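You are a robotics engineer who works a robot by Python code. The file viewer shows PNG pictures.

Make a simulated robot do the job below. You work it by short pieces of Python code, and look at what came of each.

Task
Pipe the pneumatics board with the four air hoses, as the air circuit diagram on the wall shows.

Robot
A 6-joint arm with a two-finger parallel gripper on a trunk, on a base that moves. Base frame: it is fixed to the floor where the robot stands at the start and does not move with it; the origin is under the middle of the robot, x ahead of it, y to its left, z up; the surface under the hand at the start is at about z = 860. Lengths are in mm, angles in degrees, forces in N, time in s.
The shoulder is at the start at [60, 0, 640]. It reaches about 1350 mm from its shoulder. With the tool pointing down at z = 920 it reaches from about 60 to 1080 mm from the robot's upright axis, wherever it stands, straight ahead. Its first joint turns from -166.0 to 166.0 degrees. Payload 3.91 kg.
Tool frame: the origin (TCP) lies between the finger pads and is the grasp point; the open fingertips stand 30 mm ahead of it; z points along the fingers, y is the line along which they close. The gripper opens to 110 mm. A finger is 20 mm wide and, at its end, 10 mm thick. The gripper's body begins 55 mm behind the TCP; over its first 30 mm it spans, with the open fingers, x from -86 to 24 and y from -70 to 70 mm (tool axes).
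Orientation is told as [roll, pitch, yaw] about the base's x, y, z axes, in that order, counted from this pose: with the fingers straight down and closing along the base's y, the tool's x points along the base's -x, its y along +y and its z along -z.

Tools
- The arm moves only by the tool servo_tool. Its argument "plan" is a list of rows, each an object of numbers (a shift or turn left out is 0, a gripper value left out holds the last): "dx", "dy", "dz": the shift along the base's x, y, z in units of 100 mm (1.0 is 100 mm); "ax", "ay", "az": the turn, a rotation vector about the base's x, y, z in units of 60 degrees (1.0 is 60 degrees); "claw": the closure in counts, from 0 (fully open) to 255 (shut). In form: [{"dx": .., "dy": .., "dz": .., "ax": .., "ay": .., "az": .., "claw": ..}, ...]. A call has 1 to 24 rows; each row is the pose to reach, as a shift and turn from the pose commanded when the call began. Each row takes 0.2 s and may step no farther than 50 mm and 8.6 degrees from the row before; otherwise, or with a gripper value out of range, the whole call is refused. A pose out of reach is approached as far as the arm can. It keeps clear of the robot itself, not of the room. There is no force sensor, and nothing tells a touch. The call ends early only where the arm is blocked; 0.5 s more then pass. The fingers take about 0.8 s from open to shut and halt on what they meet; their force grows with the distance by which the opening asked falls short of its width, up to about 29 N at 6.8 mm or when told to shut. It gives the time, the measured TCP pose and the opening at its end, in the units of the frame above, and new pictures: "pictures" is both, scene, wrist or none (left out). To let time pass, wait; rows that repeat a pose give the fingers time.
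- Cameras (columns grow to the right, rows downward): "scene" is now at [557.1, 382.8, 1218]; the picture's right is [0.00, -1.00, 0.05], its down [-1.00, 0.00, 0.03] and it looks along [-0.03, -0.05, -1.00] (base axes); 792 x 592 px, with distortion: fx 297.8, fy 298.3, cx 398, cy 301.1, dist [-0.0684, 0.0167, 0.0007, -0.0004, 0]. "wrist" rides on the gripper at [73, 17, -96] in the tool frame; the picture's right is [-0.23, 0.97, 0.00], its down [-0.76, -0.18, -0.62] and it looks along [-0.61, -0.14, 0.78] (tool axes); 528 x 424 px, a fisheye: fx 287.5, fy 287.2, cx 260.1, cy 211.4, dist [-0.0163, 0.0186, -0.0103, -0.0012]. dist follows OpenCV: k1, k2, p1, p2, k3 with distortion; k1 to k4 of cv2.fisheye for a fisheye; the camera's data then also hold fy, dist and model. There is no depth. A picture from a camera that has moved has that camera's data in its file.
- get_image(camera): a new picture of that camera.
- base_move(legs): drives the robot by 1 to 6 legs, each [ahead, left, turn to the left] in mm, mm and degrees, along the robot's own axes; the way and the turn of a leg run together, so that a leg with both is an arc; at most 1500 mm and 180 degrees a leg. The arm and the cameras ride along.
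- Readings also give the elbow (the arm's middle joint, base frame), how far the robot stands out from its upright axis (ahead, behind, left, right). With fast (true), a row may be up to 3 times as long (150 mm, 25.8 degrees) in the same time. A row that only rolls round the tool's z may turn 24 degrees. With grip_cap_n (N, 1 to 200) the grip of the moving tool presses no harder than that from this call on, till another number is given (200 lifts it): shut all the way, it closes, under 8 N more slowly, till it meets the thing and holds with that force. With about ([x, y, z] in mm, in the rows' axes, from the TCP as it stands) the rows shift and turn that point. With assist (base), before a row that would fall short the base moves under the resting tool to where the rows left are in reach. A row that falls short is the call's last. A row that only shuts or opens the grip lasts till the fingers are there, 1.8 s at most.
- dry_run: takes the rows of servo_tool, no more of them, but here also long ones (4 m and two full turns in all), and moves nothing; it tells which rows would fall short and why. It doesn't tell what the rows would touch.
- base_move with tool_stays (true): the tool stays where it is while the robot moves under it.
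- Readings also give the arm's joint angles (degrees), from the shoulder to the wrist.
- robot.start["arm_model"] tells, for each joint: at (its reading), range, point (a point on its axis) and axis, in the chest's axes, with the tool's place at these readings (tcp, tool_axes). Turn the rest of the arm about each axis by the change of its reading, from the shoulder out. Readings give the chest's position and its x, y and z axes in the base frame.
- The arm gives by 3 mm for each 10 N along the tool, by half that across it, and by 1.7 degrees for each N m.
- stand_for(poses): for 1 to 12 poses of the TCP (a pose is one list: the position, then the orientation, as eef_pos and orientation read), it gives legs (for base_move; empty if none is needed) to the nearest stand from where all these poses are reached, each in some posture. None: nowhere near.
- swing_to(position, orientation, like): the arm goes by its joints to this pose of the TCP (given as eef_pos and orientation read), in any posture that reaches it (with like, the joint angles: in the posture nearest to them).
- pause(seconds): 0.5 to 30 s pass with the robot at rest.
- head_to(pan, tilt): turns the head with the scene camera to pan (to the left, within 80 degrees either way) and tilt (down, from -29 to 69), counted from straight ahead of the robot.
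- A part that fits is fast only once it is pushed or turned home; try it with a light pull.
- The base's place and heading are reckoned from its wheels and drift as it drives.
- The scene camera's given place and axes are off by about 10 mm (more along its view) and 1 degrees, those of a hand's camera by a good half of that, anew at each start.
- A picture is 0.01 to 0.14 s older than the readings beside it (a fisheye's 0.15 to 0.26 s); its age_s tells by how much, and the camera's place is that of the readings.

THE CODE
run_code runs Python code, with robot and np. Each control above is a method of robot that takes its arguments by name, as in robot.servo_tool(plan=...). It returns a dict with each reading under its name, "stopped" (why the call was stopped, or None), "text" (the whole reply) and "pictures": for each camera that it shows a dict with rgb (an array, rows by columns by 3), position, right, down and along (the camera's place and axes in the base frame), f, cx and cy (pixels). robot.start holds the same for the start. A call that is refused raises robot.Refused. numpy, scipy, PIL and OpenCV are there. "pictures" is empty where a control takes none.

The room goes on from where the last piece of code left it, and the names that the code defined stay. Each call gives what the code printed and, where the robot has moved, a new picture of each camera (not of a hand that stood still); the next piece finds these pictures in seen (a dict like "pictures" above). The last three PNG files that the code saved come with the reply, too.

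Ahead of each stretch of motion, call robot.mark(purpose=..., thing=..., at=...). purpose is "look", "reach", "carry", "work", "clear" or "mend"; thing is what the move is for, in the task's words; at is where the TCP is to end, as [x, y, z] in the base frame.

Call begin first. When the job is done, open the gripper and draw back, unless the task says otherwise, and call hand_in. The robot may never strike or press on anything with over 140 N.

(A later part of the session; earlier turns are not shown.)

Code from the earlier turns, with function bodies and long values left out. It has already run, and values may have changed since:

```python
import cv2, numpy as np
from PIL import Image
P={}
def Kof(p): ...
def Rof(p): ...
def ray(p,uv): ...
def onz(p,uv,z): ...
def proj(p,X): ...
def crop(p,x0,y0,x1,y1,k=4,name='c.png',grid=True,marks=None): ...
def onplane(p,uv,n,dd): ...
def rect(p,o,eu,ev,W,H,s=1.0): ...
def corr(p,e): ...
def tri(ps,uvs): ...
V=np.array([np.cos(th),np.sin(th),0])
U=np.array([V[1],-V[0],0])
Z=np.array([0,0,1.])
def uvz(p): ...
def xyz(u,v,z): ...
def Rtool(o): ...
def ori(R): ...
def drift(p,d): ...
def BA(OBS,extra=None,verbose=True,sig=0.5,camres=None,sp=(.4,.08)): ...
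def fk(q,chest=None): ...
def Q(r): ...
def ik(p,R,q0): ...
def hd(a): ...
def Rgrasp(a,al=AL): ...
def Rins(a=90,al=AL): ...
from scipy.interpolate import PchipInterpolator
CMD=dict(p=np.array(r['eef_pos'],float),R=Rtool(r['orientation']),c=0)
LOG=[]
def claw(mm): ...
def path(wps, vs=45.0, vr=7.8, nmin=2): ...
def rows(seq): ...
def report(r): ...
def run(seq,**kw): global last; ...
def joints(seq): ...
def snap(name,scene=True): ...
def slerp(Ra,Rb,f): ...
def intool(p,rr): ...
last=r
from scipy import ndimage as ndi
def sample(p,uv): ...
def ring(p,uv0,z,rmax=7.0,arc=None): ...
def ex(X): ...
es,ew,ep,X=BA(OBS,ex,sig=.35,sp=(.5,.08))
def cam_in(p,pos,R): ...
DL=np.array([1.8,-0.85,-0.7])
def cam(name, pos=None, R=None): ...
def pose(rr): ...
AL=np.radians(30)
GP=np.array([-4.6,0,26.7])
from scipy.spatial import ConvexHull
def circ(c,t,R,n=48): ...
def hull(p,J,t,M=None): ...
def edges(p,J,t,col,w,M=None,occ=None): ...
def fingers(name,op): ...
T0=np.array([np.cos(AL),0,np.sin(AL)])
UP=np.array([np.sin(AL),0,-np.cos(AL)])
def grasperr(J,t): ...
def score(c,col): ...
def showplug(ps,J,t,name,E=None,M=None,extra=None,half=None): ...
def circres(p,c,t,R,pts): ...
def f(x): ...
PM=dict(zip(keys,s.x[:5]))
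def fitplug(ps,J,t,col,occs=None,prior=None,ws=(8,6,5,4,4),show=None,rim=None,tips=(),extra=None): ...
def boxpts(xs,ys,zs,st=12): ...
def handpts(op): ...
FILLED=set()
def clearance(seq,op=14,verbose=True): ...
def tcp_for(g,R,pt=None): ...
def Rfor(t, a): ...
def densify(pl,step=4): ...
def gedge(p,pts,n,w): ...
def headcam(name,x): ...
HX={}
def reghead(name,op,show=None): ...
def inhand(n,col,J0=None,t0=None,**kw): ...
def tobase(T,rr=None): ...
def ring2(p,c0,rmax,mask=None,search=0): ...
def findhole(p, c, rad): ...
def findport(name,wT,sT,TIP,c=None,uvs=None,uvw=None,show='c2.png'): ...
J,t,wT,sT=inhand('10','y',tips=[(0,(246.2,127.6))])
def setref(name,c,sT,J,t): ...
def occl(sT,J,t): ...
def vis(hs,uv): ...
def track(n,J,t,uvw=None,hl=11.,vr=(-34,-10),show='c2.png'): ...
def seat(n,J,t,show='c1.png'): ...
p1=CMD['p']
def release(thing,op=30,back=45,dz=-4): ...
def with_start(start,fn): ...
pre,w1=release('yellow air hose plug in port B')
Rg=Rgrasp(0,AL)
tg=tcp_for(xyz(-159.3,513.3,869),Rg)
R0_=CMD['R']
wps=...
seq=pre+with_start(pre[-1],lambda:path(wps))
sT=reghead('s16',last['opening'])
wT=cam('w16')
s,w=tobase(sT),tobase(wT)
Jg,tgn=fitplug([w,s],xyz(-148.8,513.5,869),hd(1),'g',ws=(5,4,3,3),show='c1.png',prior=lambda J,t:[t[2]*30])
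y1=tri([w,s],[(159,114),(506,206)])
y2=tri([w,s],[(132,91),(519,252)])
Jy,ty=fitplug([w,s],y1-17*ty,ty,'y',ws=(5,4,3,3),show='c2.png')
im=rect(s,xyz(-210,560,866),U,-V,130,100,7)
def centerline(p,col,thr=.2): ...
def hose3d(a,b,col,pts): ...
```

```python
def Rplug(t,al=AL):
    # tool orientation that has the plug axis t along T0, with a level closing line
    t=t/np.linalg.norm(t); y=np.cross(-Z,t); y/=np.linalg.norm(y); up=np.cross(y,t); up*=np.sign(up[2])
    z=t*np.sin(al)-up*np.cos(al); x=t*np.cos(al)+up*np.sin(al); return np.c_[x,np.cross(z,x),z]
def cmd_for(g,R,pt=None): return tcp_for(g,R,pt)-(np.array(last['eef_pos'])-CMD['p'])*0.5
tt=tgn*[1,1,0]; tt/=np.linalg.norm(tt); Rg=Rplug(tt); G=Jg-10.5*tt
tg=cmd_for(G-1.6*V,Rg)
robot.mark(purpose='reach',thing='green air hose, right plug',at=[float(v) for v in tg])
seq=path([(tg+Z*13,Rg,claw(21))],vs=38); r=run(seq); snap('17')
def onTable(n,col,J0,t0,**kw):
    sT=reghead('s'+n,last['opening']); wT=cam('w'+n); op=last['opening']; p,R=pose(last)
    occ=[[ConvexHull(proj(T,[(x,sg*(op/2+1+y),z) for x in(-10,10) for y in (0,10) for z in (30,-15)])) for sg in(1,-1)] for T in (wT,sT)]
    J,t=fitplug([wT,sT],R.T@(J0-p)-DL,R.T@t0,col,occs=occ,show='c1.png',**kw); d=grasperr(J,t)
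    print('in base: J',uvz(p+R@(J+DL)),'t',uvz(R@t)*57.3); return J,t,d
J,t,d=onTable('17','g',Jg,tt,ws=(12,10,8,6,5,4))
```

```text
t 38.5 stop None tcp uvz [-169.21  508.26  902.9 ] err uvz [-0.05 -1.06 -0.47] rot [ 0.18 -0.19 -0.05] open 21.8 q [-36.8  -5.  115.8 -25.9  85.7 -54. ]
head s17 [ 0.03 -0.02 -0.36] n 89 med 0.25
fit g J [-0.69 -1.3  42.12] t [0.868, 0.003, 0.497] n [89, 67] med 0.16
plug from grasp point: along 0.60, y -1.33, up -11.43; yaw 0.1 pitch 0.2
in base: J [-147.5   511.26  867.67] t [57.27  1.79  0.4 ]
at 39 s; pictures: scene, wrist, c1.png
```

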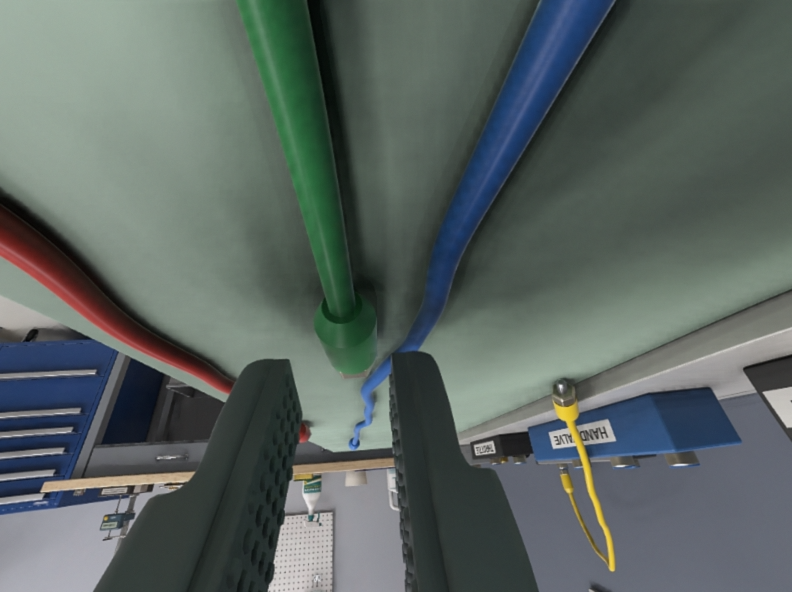

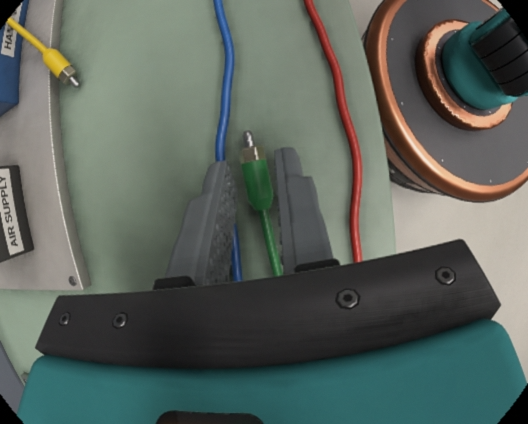

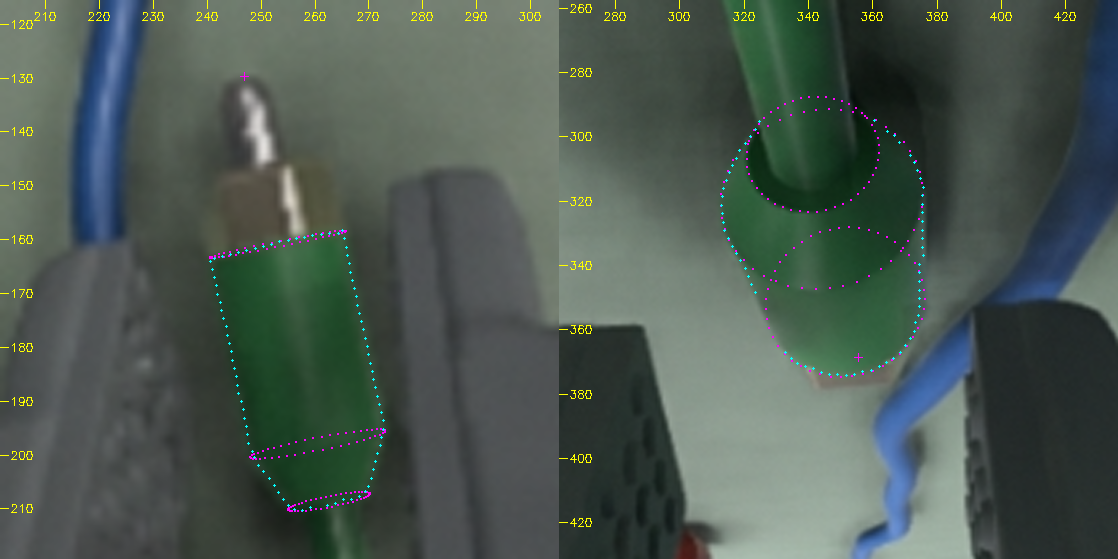

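```python
dd=d-.4*UP+np.array([0,2.3,0])
r=run(path([(CMD['p']+CMD['R']@dd,CMD['R'])],vs=8)); snap('18')
p,R=pose(last); J,t,d=onTable('18','g',p+R@(GP+DL+10.5*T0+[0,-2,0]),R@T0)
```

```text
t 39.4 stop None tcp uvz [-168.01  508.86  893.8 ] err uvz [0.52 0.49 2.27] rot [ 0.26 -0.09 -0.1 ] open 21.7 q [-36.7  -4.9 116.8 -26.   84.6 -53.6]
head s18 [ 0.02 -0.03 -0.49] n 92 med 0.27
fit g J [ 2.57 -2.33 33.07] t [0.87, -0.008, 0.494] n [89, 59] med 0.16
plug from grasp point: along -1.11, y -2.25, up -2.00; yaw -0.5 pitch 0.4
in base: J [-148.11  512.82  868.01] t [57.25  2.35  0.52]
at 40 s; pictures: scene, wrist, c1.png
```

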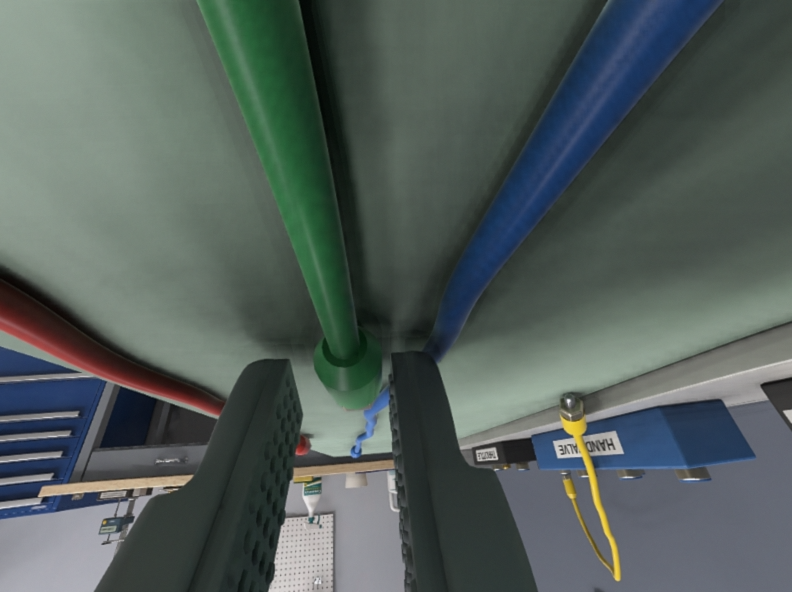

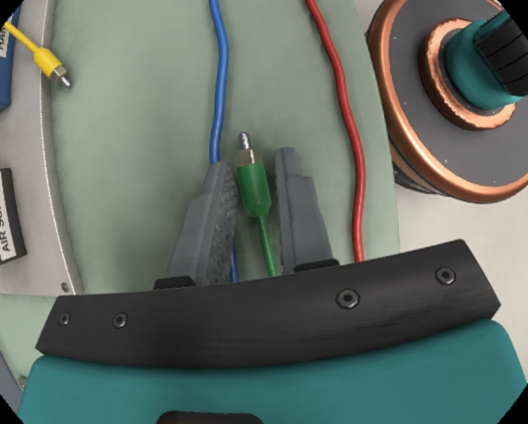

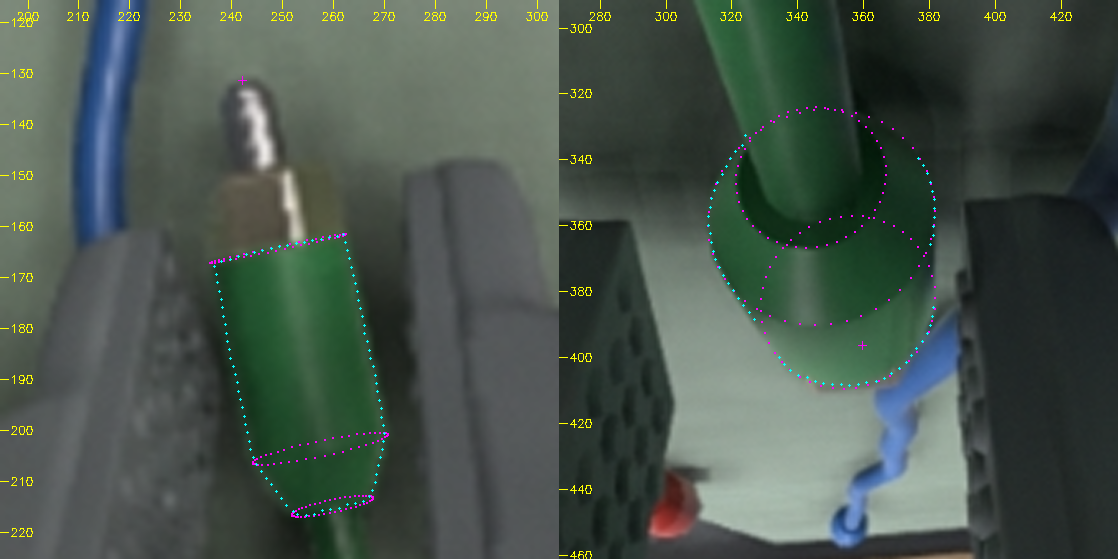

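```python
p1=CMD['p']+CMD['R']@(-0.8*T0+np.array([0,-.6,0]))
r=run([(p1,CMD['R'],claw(17)),(p1,CMD['R'],claw(17)),(p1,CMD['R'],claw(17)),(p1,CMD['R'],255.)]); snap('19')
J,t,wT,sT=inhand('19','g')
```

```text
t 42.1 stop None tcp uvz [-168.14  508.8   892.1 ] err uvz [ 1.21 -0.14  0.57] rot [0.08 0.2  0.3 ] open 12.2 q [-36.7  -4.8 116.9 -26.   84.3 -53.9]
head s19 [-0.   -0.    0.31] n 93 med 0.03
fit g J [ 4.4   0.36 31.46] t [0.873, 0.011, 0.487] n [24, 31] med 0.25
plug from grasp point: along -0.32, y 0.25, up 0.22; yaw 0.6 pitch 0.8
at 42 s; pictures: scene, wrist, c1.png
```

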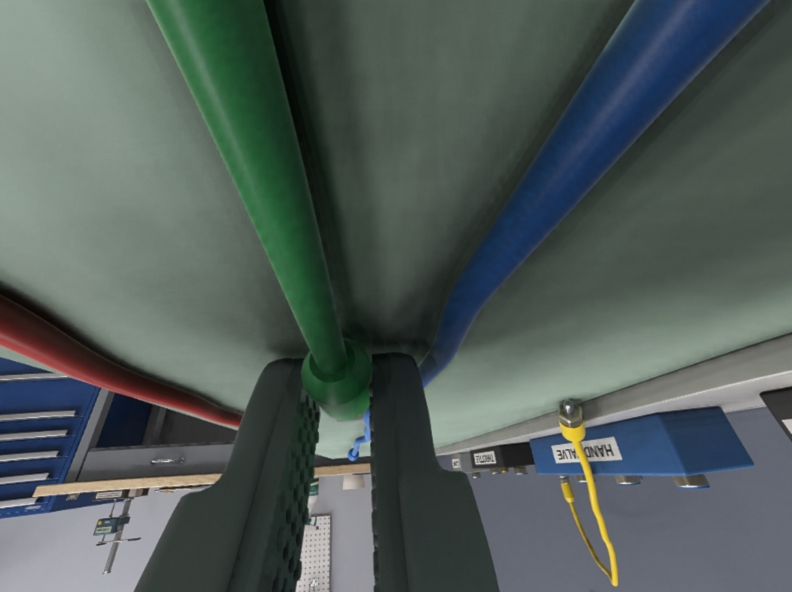

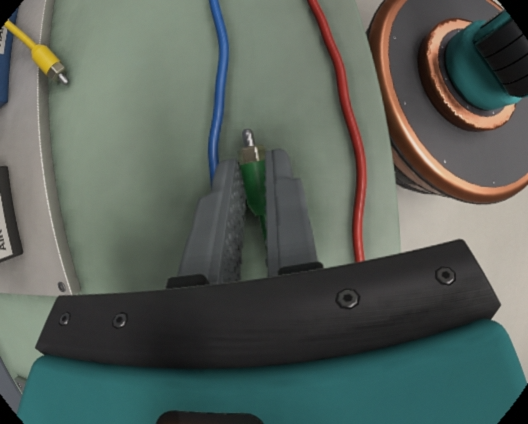

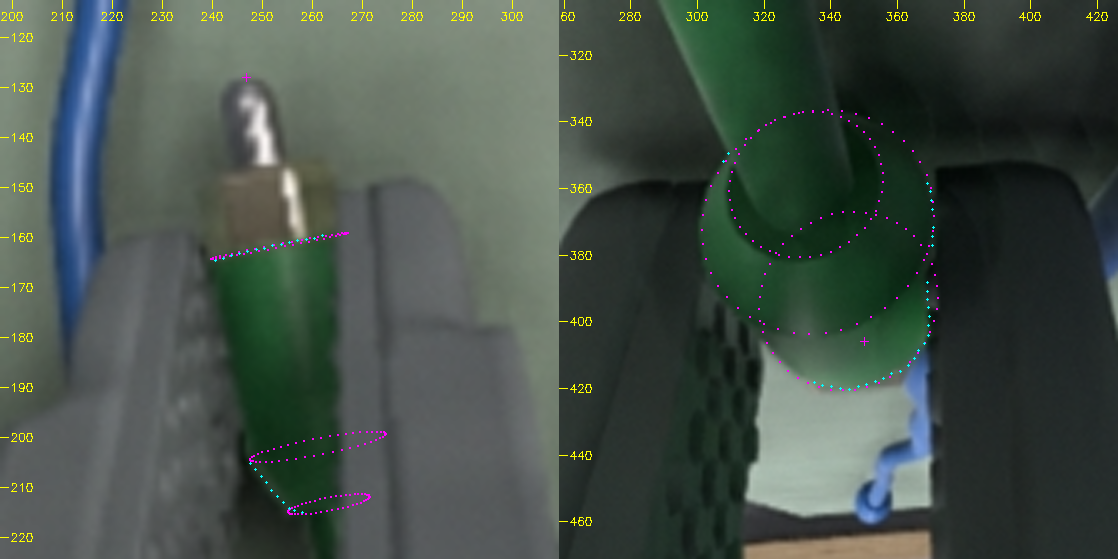

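```python
s16=tobase(headcam('s16',HX['s16']),LOG[-4][1]); print(uvz(s16['position']))
a_,b_=xyz(290,832,0),xyz(-30,652,0); nn=np.cross(b_-a_,Z); nn/=np.linalg.norm(nn)
yh=onplane(s16,[(555,403),(566,425),(578,441),(583,435),(578,405),(567,378),(555,345),(543,308),(530,278),(519,252)],nn,nn@a_); print(uvz(yh).round())
HOSES=dict(y=yh)
def hoseclear(seq,op=14):
    H=handpts(op); best={}
    for n,pl in HOSES.items():
        s_=np.r_[0,np.cumsum(np.linalg.norm(np.diff(pl,axis=0),axis=1))]; pp=PchipInterpolator(s_,pl)(np.arange(0,s_[-1],6))
        for i,(p,R,c) in enumerate(seq):
            for k,pts in H.items():
                d=np.linalg.norm((p+(pts+DL)@R.T)[:,None]-pp[None],axis=2).min()
                if d<best.get((k,n),(1e9,))[0]: best[(k,n)]=(d,i)
    print('hoses:',', '.join('%s-%s %.0f@%d'%(k[0],k[1],v[0],v[1]) for k,v in sorted(best.items(),key=lambda kv:kv[1][0])[:6]))
TIP=J+PM['Lt']*t; Ri=Rfor(t,90); Rg=CMD['R']
def via(g,f): R=slerp(Rg,Ri,f); return (tcp_for(xyz(*g),R),R)
wps=[(CMD['p']+Z*25,Rg),via((-60,545,945),.25),via((110,575,965),.65),via((250,620,975),.95),(tcp_for(X['fOUT']+Z*28+V*7,Ri,TIP),Ri)]
seq=path(wps,vs=36,vr=7); joints(seq); clearance(seq); hoseclear(seq); print(robot.dry_run(plan=rows(seq[:24]))['text'])
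```

```text
[-228.87  521.16 1037.71]
[[ 249.  809.  970.]
 [ 118.  736. 1014.]
 [  12.  676. 1034.]
 [ -44.  644. 1032.]
 [ -72.  629. 1018.]
 [ -62.  634. 1001.]
 [ -59.  636.  979.]
 [ -65.  633.  955.]
 [ -49.  641.  921.]
 [ -36.  649.  885.]]
rows 22 qmin [-37. -19. 114. -26.  28. -82.] qmax [ 29.  -3. 122.  68.  86. -50.] max step [5. 3. 2. 9. 4. 5.]
clear: finger-table 16@0, head-table 29@0, finger-portfOUT 41@21, finger-throttle 52@21, wcam-table 68@21, finger-portIN 73@20, finger-board 79@21, body-table 83@0
hoses: head-y 18@7, body-y 39@5, finger-y 68@5, wcam-y 132@0
every row is in reach
at 42 s; pictures: scene, wrist
```

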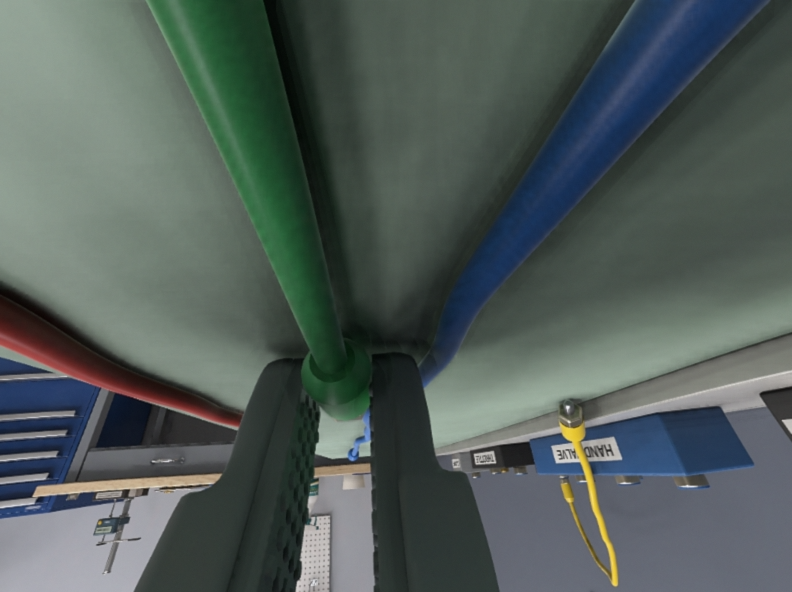

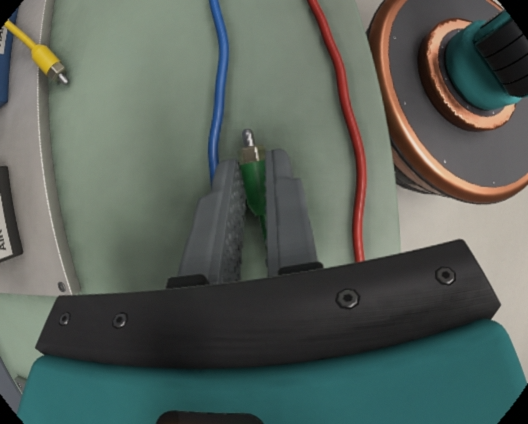

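```python
s19=tobase(sT); ap=tri([s16,s19],[(580,442),(615,583)]); print('apex',uvz(ap))
HOSES['y']=np.array([X['B']+Z*35,xyz(280,828,1005),ap,xyz(111,751,973),xyz(36,700,921),xyz(5,679,901),xyz(-33,650,880)])
hoseclear(seq)
robot.mark(purpose='carry',thing='green air hose plug to throttle OUT',at=[float(v) for v in tcp_for(X['fOUT'],Ri,TIP)])
r=run(seq); snap('20')
J,t,wT,sT=inhand('20','g',J,t); TIP=J+PM['Lt']*t; print(TIP,'plug axis',uvz(pose(last)[1]@t)*57.3)
c,d=findport('fOUT',wT,sT,TIP)
```

```text
apex [ 192.98  796.48 1032.  ]
hoses: head-y 99@21, finger-y 102@21, body-y 133@21, wcam-y 209@21
t 47.7 stop None tcp uvz [284.81 700.21 978.2 ] err uvz [ 1.02 -0.06  1.46] rot [0.27 0.1  0.08] open 0.0 q [ 26.5  -3.6 114.9  68.8  29.  -82.9]
head s20 [ 0.66 -0.55  0.14] n 54 med 0.43
fit g J [ 4.4   0.36 31.46] t [0.873, 0.011, 0.487] n [0, 0] med 0.00
plug from grasp point: along -0.32, y 0.25, up 0.22; yaw 0.6 pitch 0.8
[19.38  0.55 39.83] plug axis [ -0.1    0.27 -57.3 ]
port fOUT [286.74 711.71 911.  ] map [284.5  717.11 911.18] px [233.95  65.11] [362.1  450.81] res [-5.8   0.88] [-7.19 -0.6 ] 5.3 3.2
port - tip (u,v,z) [  1.31 -12.51 -29.75]
at 48 s; pictures: scene, wrist, c1.png, c2.png
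```

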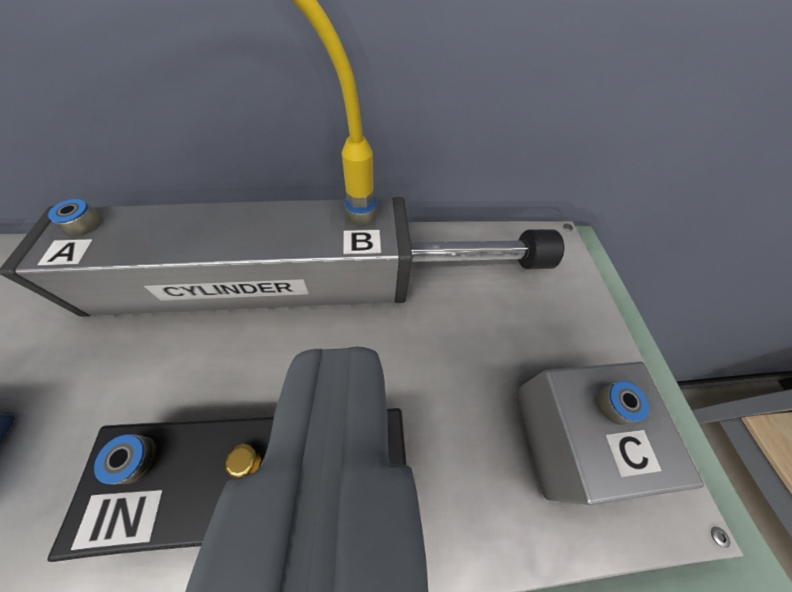

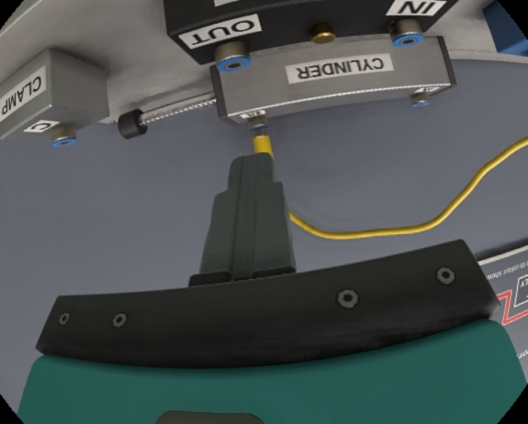

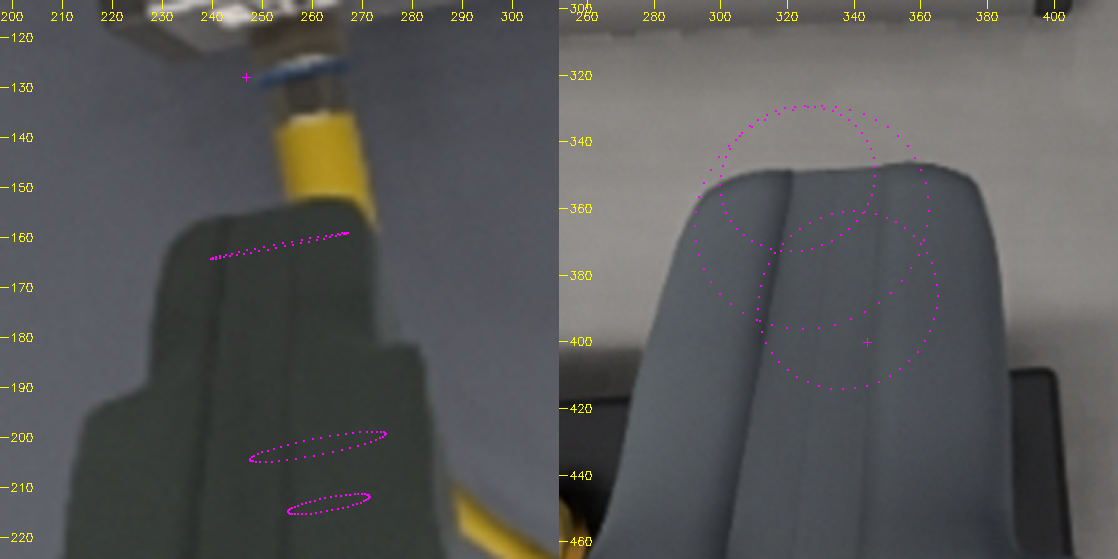

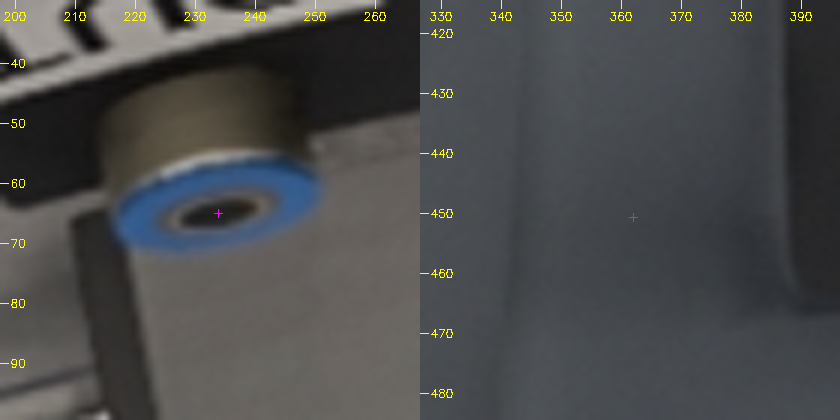

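```python
Rg=Rgrasp(0,AL); R0_=CMD['R']; tg=xyz(-110,530,1070)
robot.mark(purpose='mend',thing='green air hose, slipped plug',at=[float(v) for v in tg])
seq=path([(xyz(240,610,1020),slerp(R0_,Rg,.25),claw(30)),(tg,Rg,claw(40))]); joints(seq); clearance(seq,30); hoseclear(seq,30)
r=run(seq); snap('21')
```

```text
rows 17 qmin [-30. -17. 101. -27.  30. -80.] qmax [ 26.  -4. 115.  63.  99. -65.] max step [ 7.  2.  2. 10.  5.  4.]
clear: finger-portfOUT 46@0, finger-throttle 56@0, finger-portIN 67@0, wcam-table 78@0, finger-board 83@0, finger-clamp 88@0, finger-portC 94@0, finger-table 94@0
hoses: head-y 106@0, finger-y 110@0, body-y 141@0, wcam-y 218@0
t 52.5 stop None tcp uvz [-109.17  531.35 1072.5 ] err uvz [0.83 1.35 2.5 ] rot [-0.09  0.1   0.09] open 40.5 q [-29.6  -7.7 100.6 -27.3  99.4 -66.8]
at 53 s; pictures: scene, wrist
```

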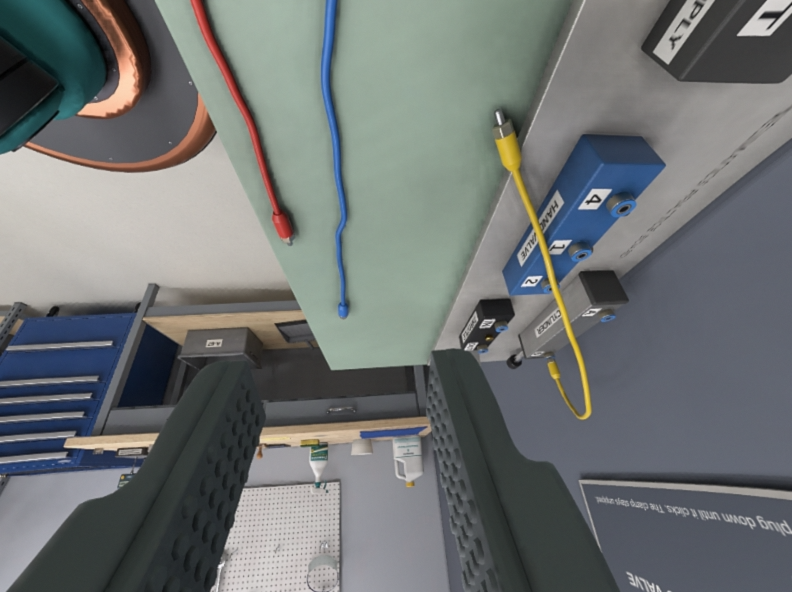

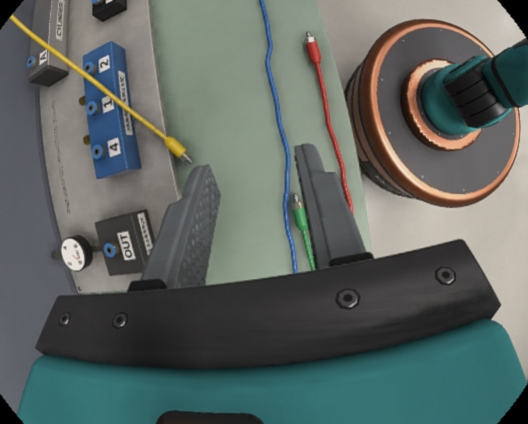

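```python
sT=reghead('s21',last['opening']); wT=cam('w21'); s,w=tobase(sT),tobase(wT)
w16=tobase(cam('w16'),LOG[[i for i,l in enumerate(LOG) if abs(l[1]['clock']-36.8)<.1][0]][1])
ims=[]
for q in (w16,w):
    im=rect(q,xyz(-280,580,866),U,-V,260,150,4)
    for u in range(-260,-20,20): cv2.putText(im,str(u),((u+280)*4-14,12),0,.4,(255,255,0),1); cv2.line(im,((u+280)*4,14),((u+280)*4,22),(255,255,0),1)
    for v in range(440,580,20): cv2.putText(im,str(v),(12,(580-v)*4+4),0,.4,(255,255,0),1)
    ims.append(im)
Image.fromarray(np.vstack(ims)).save('c1.png')
Image.fromarray(np.vstack([np.hstack([crop(P['s'+n],270,320,410,440,4,None) for n in('9','19')]),np.hstack([crop(P['w'+n],215,120,285,180,8,None) for n in('9','19')])])).save('c2.png')
print(LOG[-3][1]['text']); print(rows(seq)[:1])
```

```text
head s21 [ 0.06 -0.03 -0.3 ] n 84 med 0.49
clock: 42.1
eef_pos: [410.2, 344.8, 892.1]
orientation: [-0.1, 29.8, 114.0]
opening: 12.2
joint angles: [-36.7, -4.8, 0.0, 116.9, -26.0, 84.3, -53.9]
elbow: [55.1, 12.2, 1234.2]
joints allow a turn about the tool's z of: [220.0, -110.0]
robot x, y, heading: [2.5, -1.7, 16.9]
stands out: [547.0, 305.0, 387.0, 305.0]
chest position: [59.7, 18.5, 639.2]
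chest axes: [[0.9566, 0.2915, -0.0022], [-0.2915, 0.9566, -0.0009], [0.0018, 0.0015, 1.0]]
head pan, tilt: [-5.5, 29.6]
[{'dx': 2.929118912325956, 'dy': -3.024903271002591, 'dz': -0.8804182777395044, 'ax': 1.4692731785908557, 'ay': -0.6404077909873711, 'az': -1.110695506875008, 'claw': 247.77449822904367}]
at 53 s; pictures: c1.png, c2.png
```

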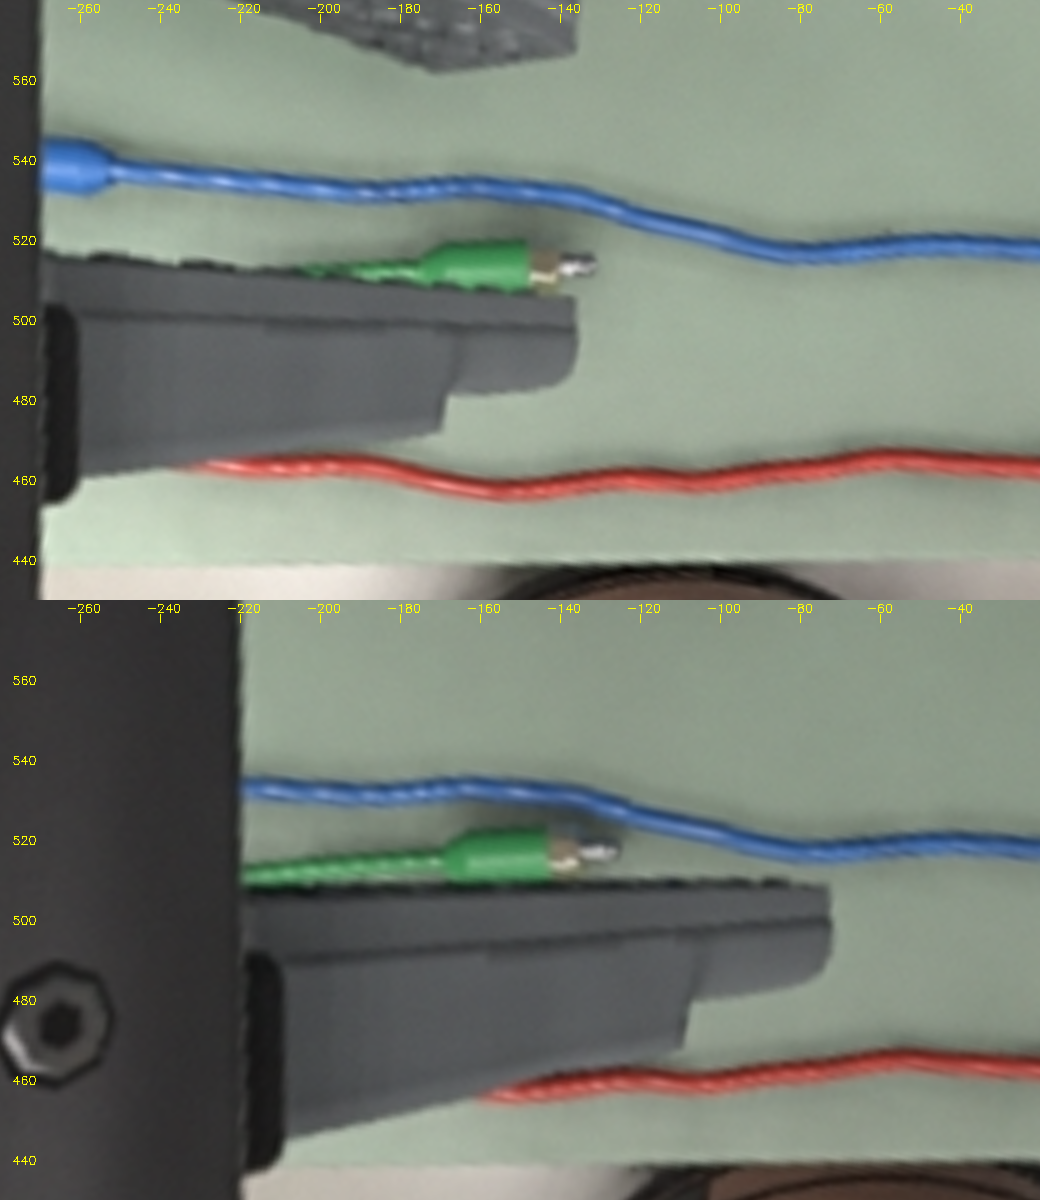

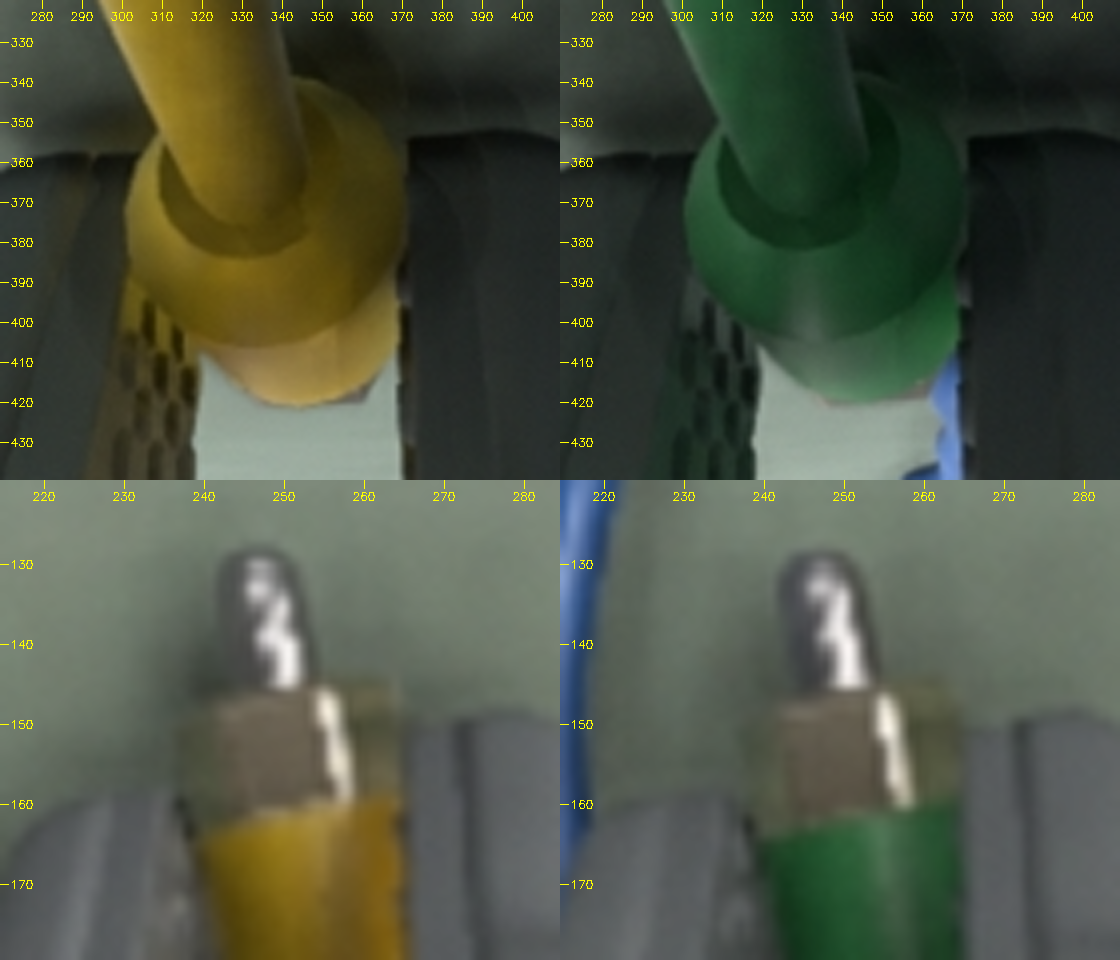

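```python
Jg=xyz(-142.3,516.3,868); tt=hd(3); Rg=Rplug(tt); tg=tcp_for(Jg-10.5*tt-7.5*V,Rg)
robot.mark(purpose='mend',thing='green air hose, right plug, grip anew',at=[float(v) for v in tg])
seq=path([(tg+Z*14,Rg,claw(34))],vs=38); r=run(seq); snap('22')
J,t,d=onTable('22','g',Jg,tt,ws=(12,10,8,6,5,4))
s,w=tobase(headcam('s22',HX['s22'])),tobase(cam('w22'))
im=rect(w,xyz(-200,560,866),U,-V,130,90,7)
for u in range(-190,-70,10): cv2.putText(im,str(u),((u+200)*7-14,12),0,.4,(255,255,0),1)
for v in range(480,560,10): cv2.putText(im,str(v),(12,(560-v)*7+4),0,.4,(255,255,0),1)
Image.fromarray(im).save('c3.png')
```

```text
t 54.4 stop None tcp uvz [-161.23  506.69  907.  ] err uvz [ 2.07 -0.16  1.08] rot [-0.44  0.08 -0.11] open 34.7 q [-36.1  -5.8 116.2 -25.9  85.4 -56. ]
head s22 [ 0.03 -0.03 -0.53] n 80 med 0.24
fit g J [-3.37 -7.58 44.08] t [0.872, -0.006, 0.49] n [87, 79] med 0.19
plug from grasp point: along -0.75, y -7.52, up -14.55; yaw -0.3 pitch 0.6
in base: J [-141.4   515.84  868.55] t [57.21  3.23  0.53]
at 54 s; pictures: scene, wrist, c1.png, c3.png
```

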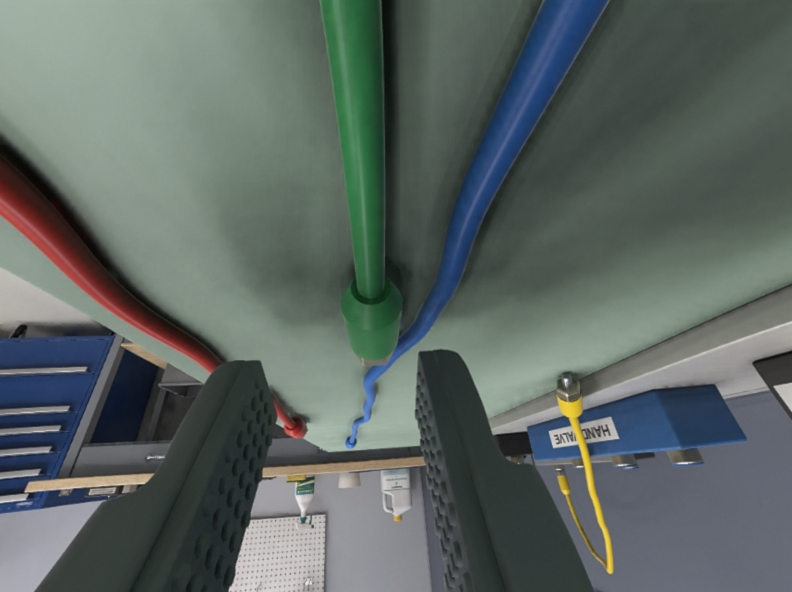

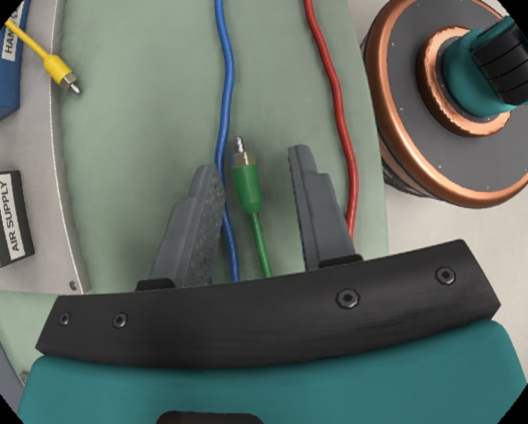

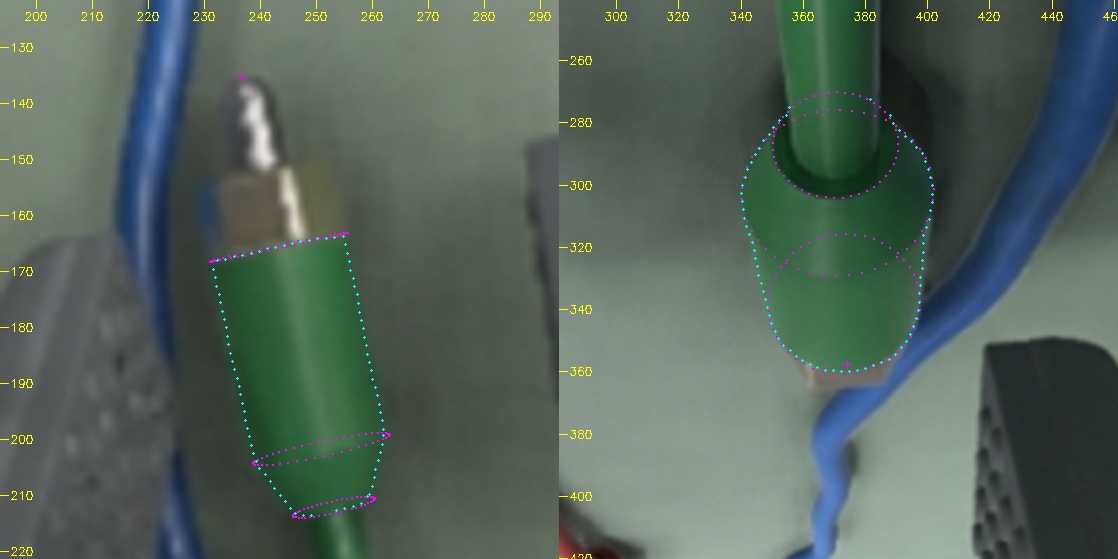

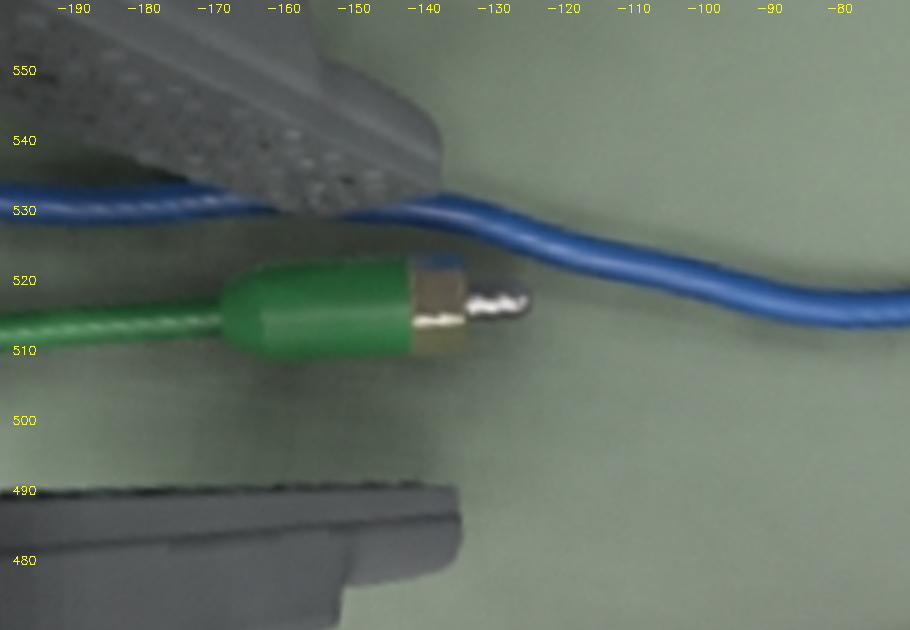

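```python
R_=CMD['R']; pa=CMD['p']+R_@(-.75*T0); 
seq=[(pa-Z*4,R_,claw(34)),(pa-Z*8.5,R_,claw(34)),(pa-Z*10.8,R_,claw(34)),(pa-Z*10.8,R_,claw(18)),(pa-Z*13.5,R_,claw(18)),(pa-Z*15.8,R_,claw(18))]
r=run(seq); snap('23')
p,R=pose(last); J,t,d=onTable('23','g',p+R@(GP+DL+10.5*T0+[0,-2,0]),R@T0)
```

```text
t 56.5 stop None tcp uvz [-163.62  506.89  891.5 ] err uvz [0.43 0.09 1.38] rot [-0.44  0.08 -0.01] open 17.8 q [-36.3  -5.3 117.4 -25.9  84.  -55.1]
head s23 [ 0.01 -0.01 -0.36] n 92 med 0.25
fit g J [ 5.54  0.94 31.62] t [0.87, 0.055, 0.49] n [62, 47] med 0.19
plug from grasp point: along 0.76, y 0.36, up 0.70; yaw 3.2 pitch 0.6
in base: J [-141.86  507.76  868.36] t [57.3  -0.17  0.54]
at 57 s; pictures: scene, wrist, c1.png
```

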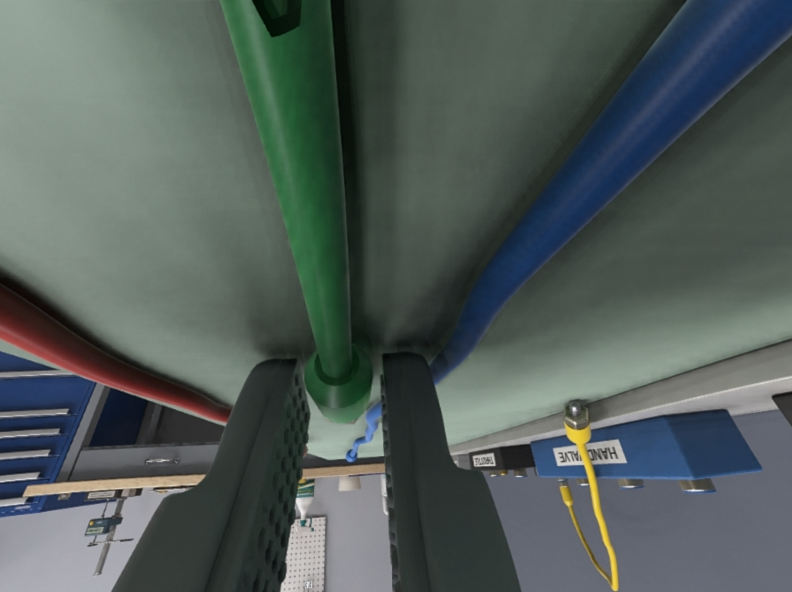

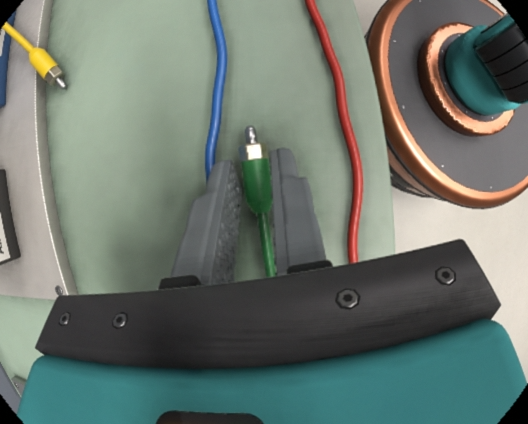

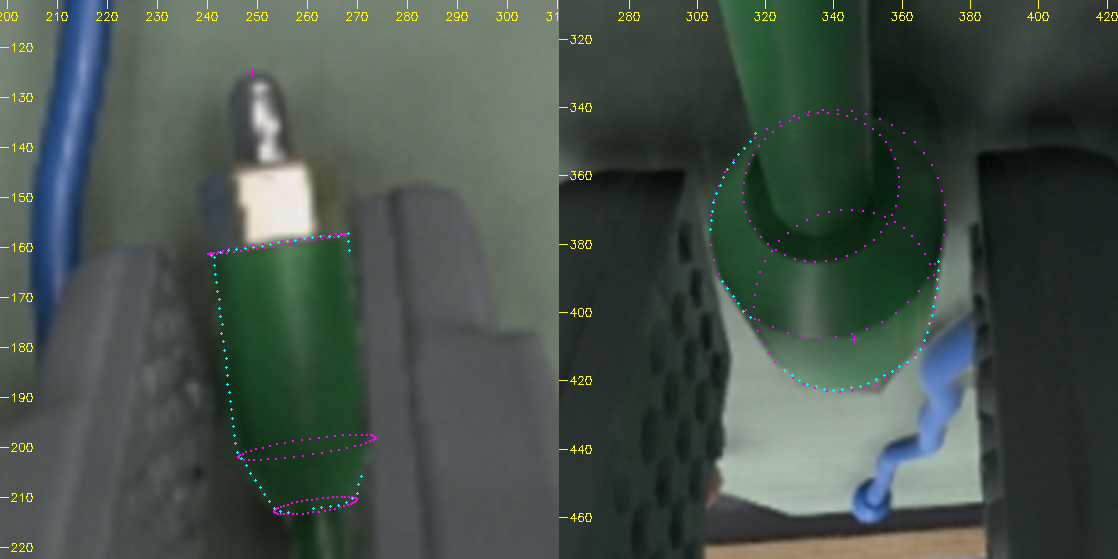

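```python
R_=CMD['R']; pa=CMD['p']-Z*.7+R_@(.3*T0)
r=run([(pa,R_,claw(18)),(pa,R_,255.),(pa,R_,255.)]); snap('24')
J,t,wT,sT=inhand('24','g')
if last['opening']>11:
    r=run(path([(pa+Z*30,R_)],vs=9)); snap('25'); J,t,wT,sT=inhand('25','g',J,t)
```

```text
t 57.5 stop None tcp uvz [-163.47  506.73  890.6 ] err uvz [ 0.28 -0.1   1.18] rot [-0.43 -0.02 -0.01] open 12.8 q [-36.3  -5.3 117.5 -26.   83.9 -55.1]
head s24 [ 0.    0.   -0.02] n 93 med 0.13
fit g J [ 5.13  0.59 29.76] t [0.973, 0.093, 0.214] n [27, 23] med 0.20
plug from grasp point: along -0.01, y -0.39, up -0.95; yaw 5.3 pitch 17.3
t 58.9 stop None tcp uvz [-162.41  505.87  921.6 ] err uvz [ 1.34 -0.95  2.18] rot [-0.52  0.07 -0.06] open 12.8 q [-36.3  -6.1 115.1 -25.8  86.9 -56.5]
head s25 [ 0.01 -0.01 -0.04] n 94 med 0.22
fit g J [ 4.78  0.93 28.72] t [0.992, 0.09, 0.084] n [20, 24] med 0.32
plug from grasp point: along -0.33, y -0.02, up -1.51; yaw 5.2 pitch 24.3
at 59 s; pictures: scene, wrist, c1.png
```

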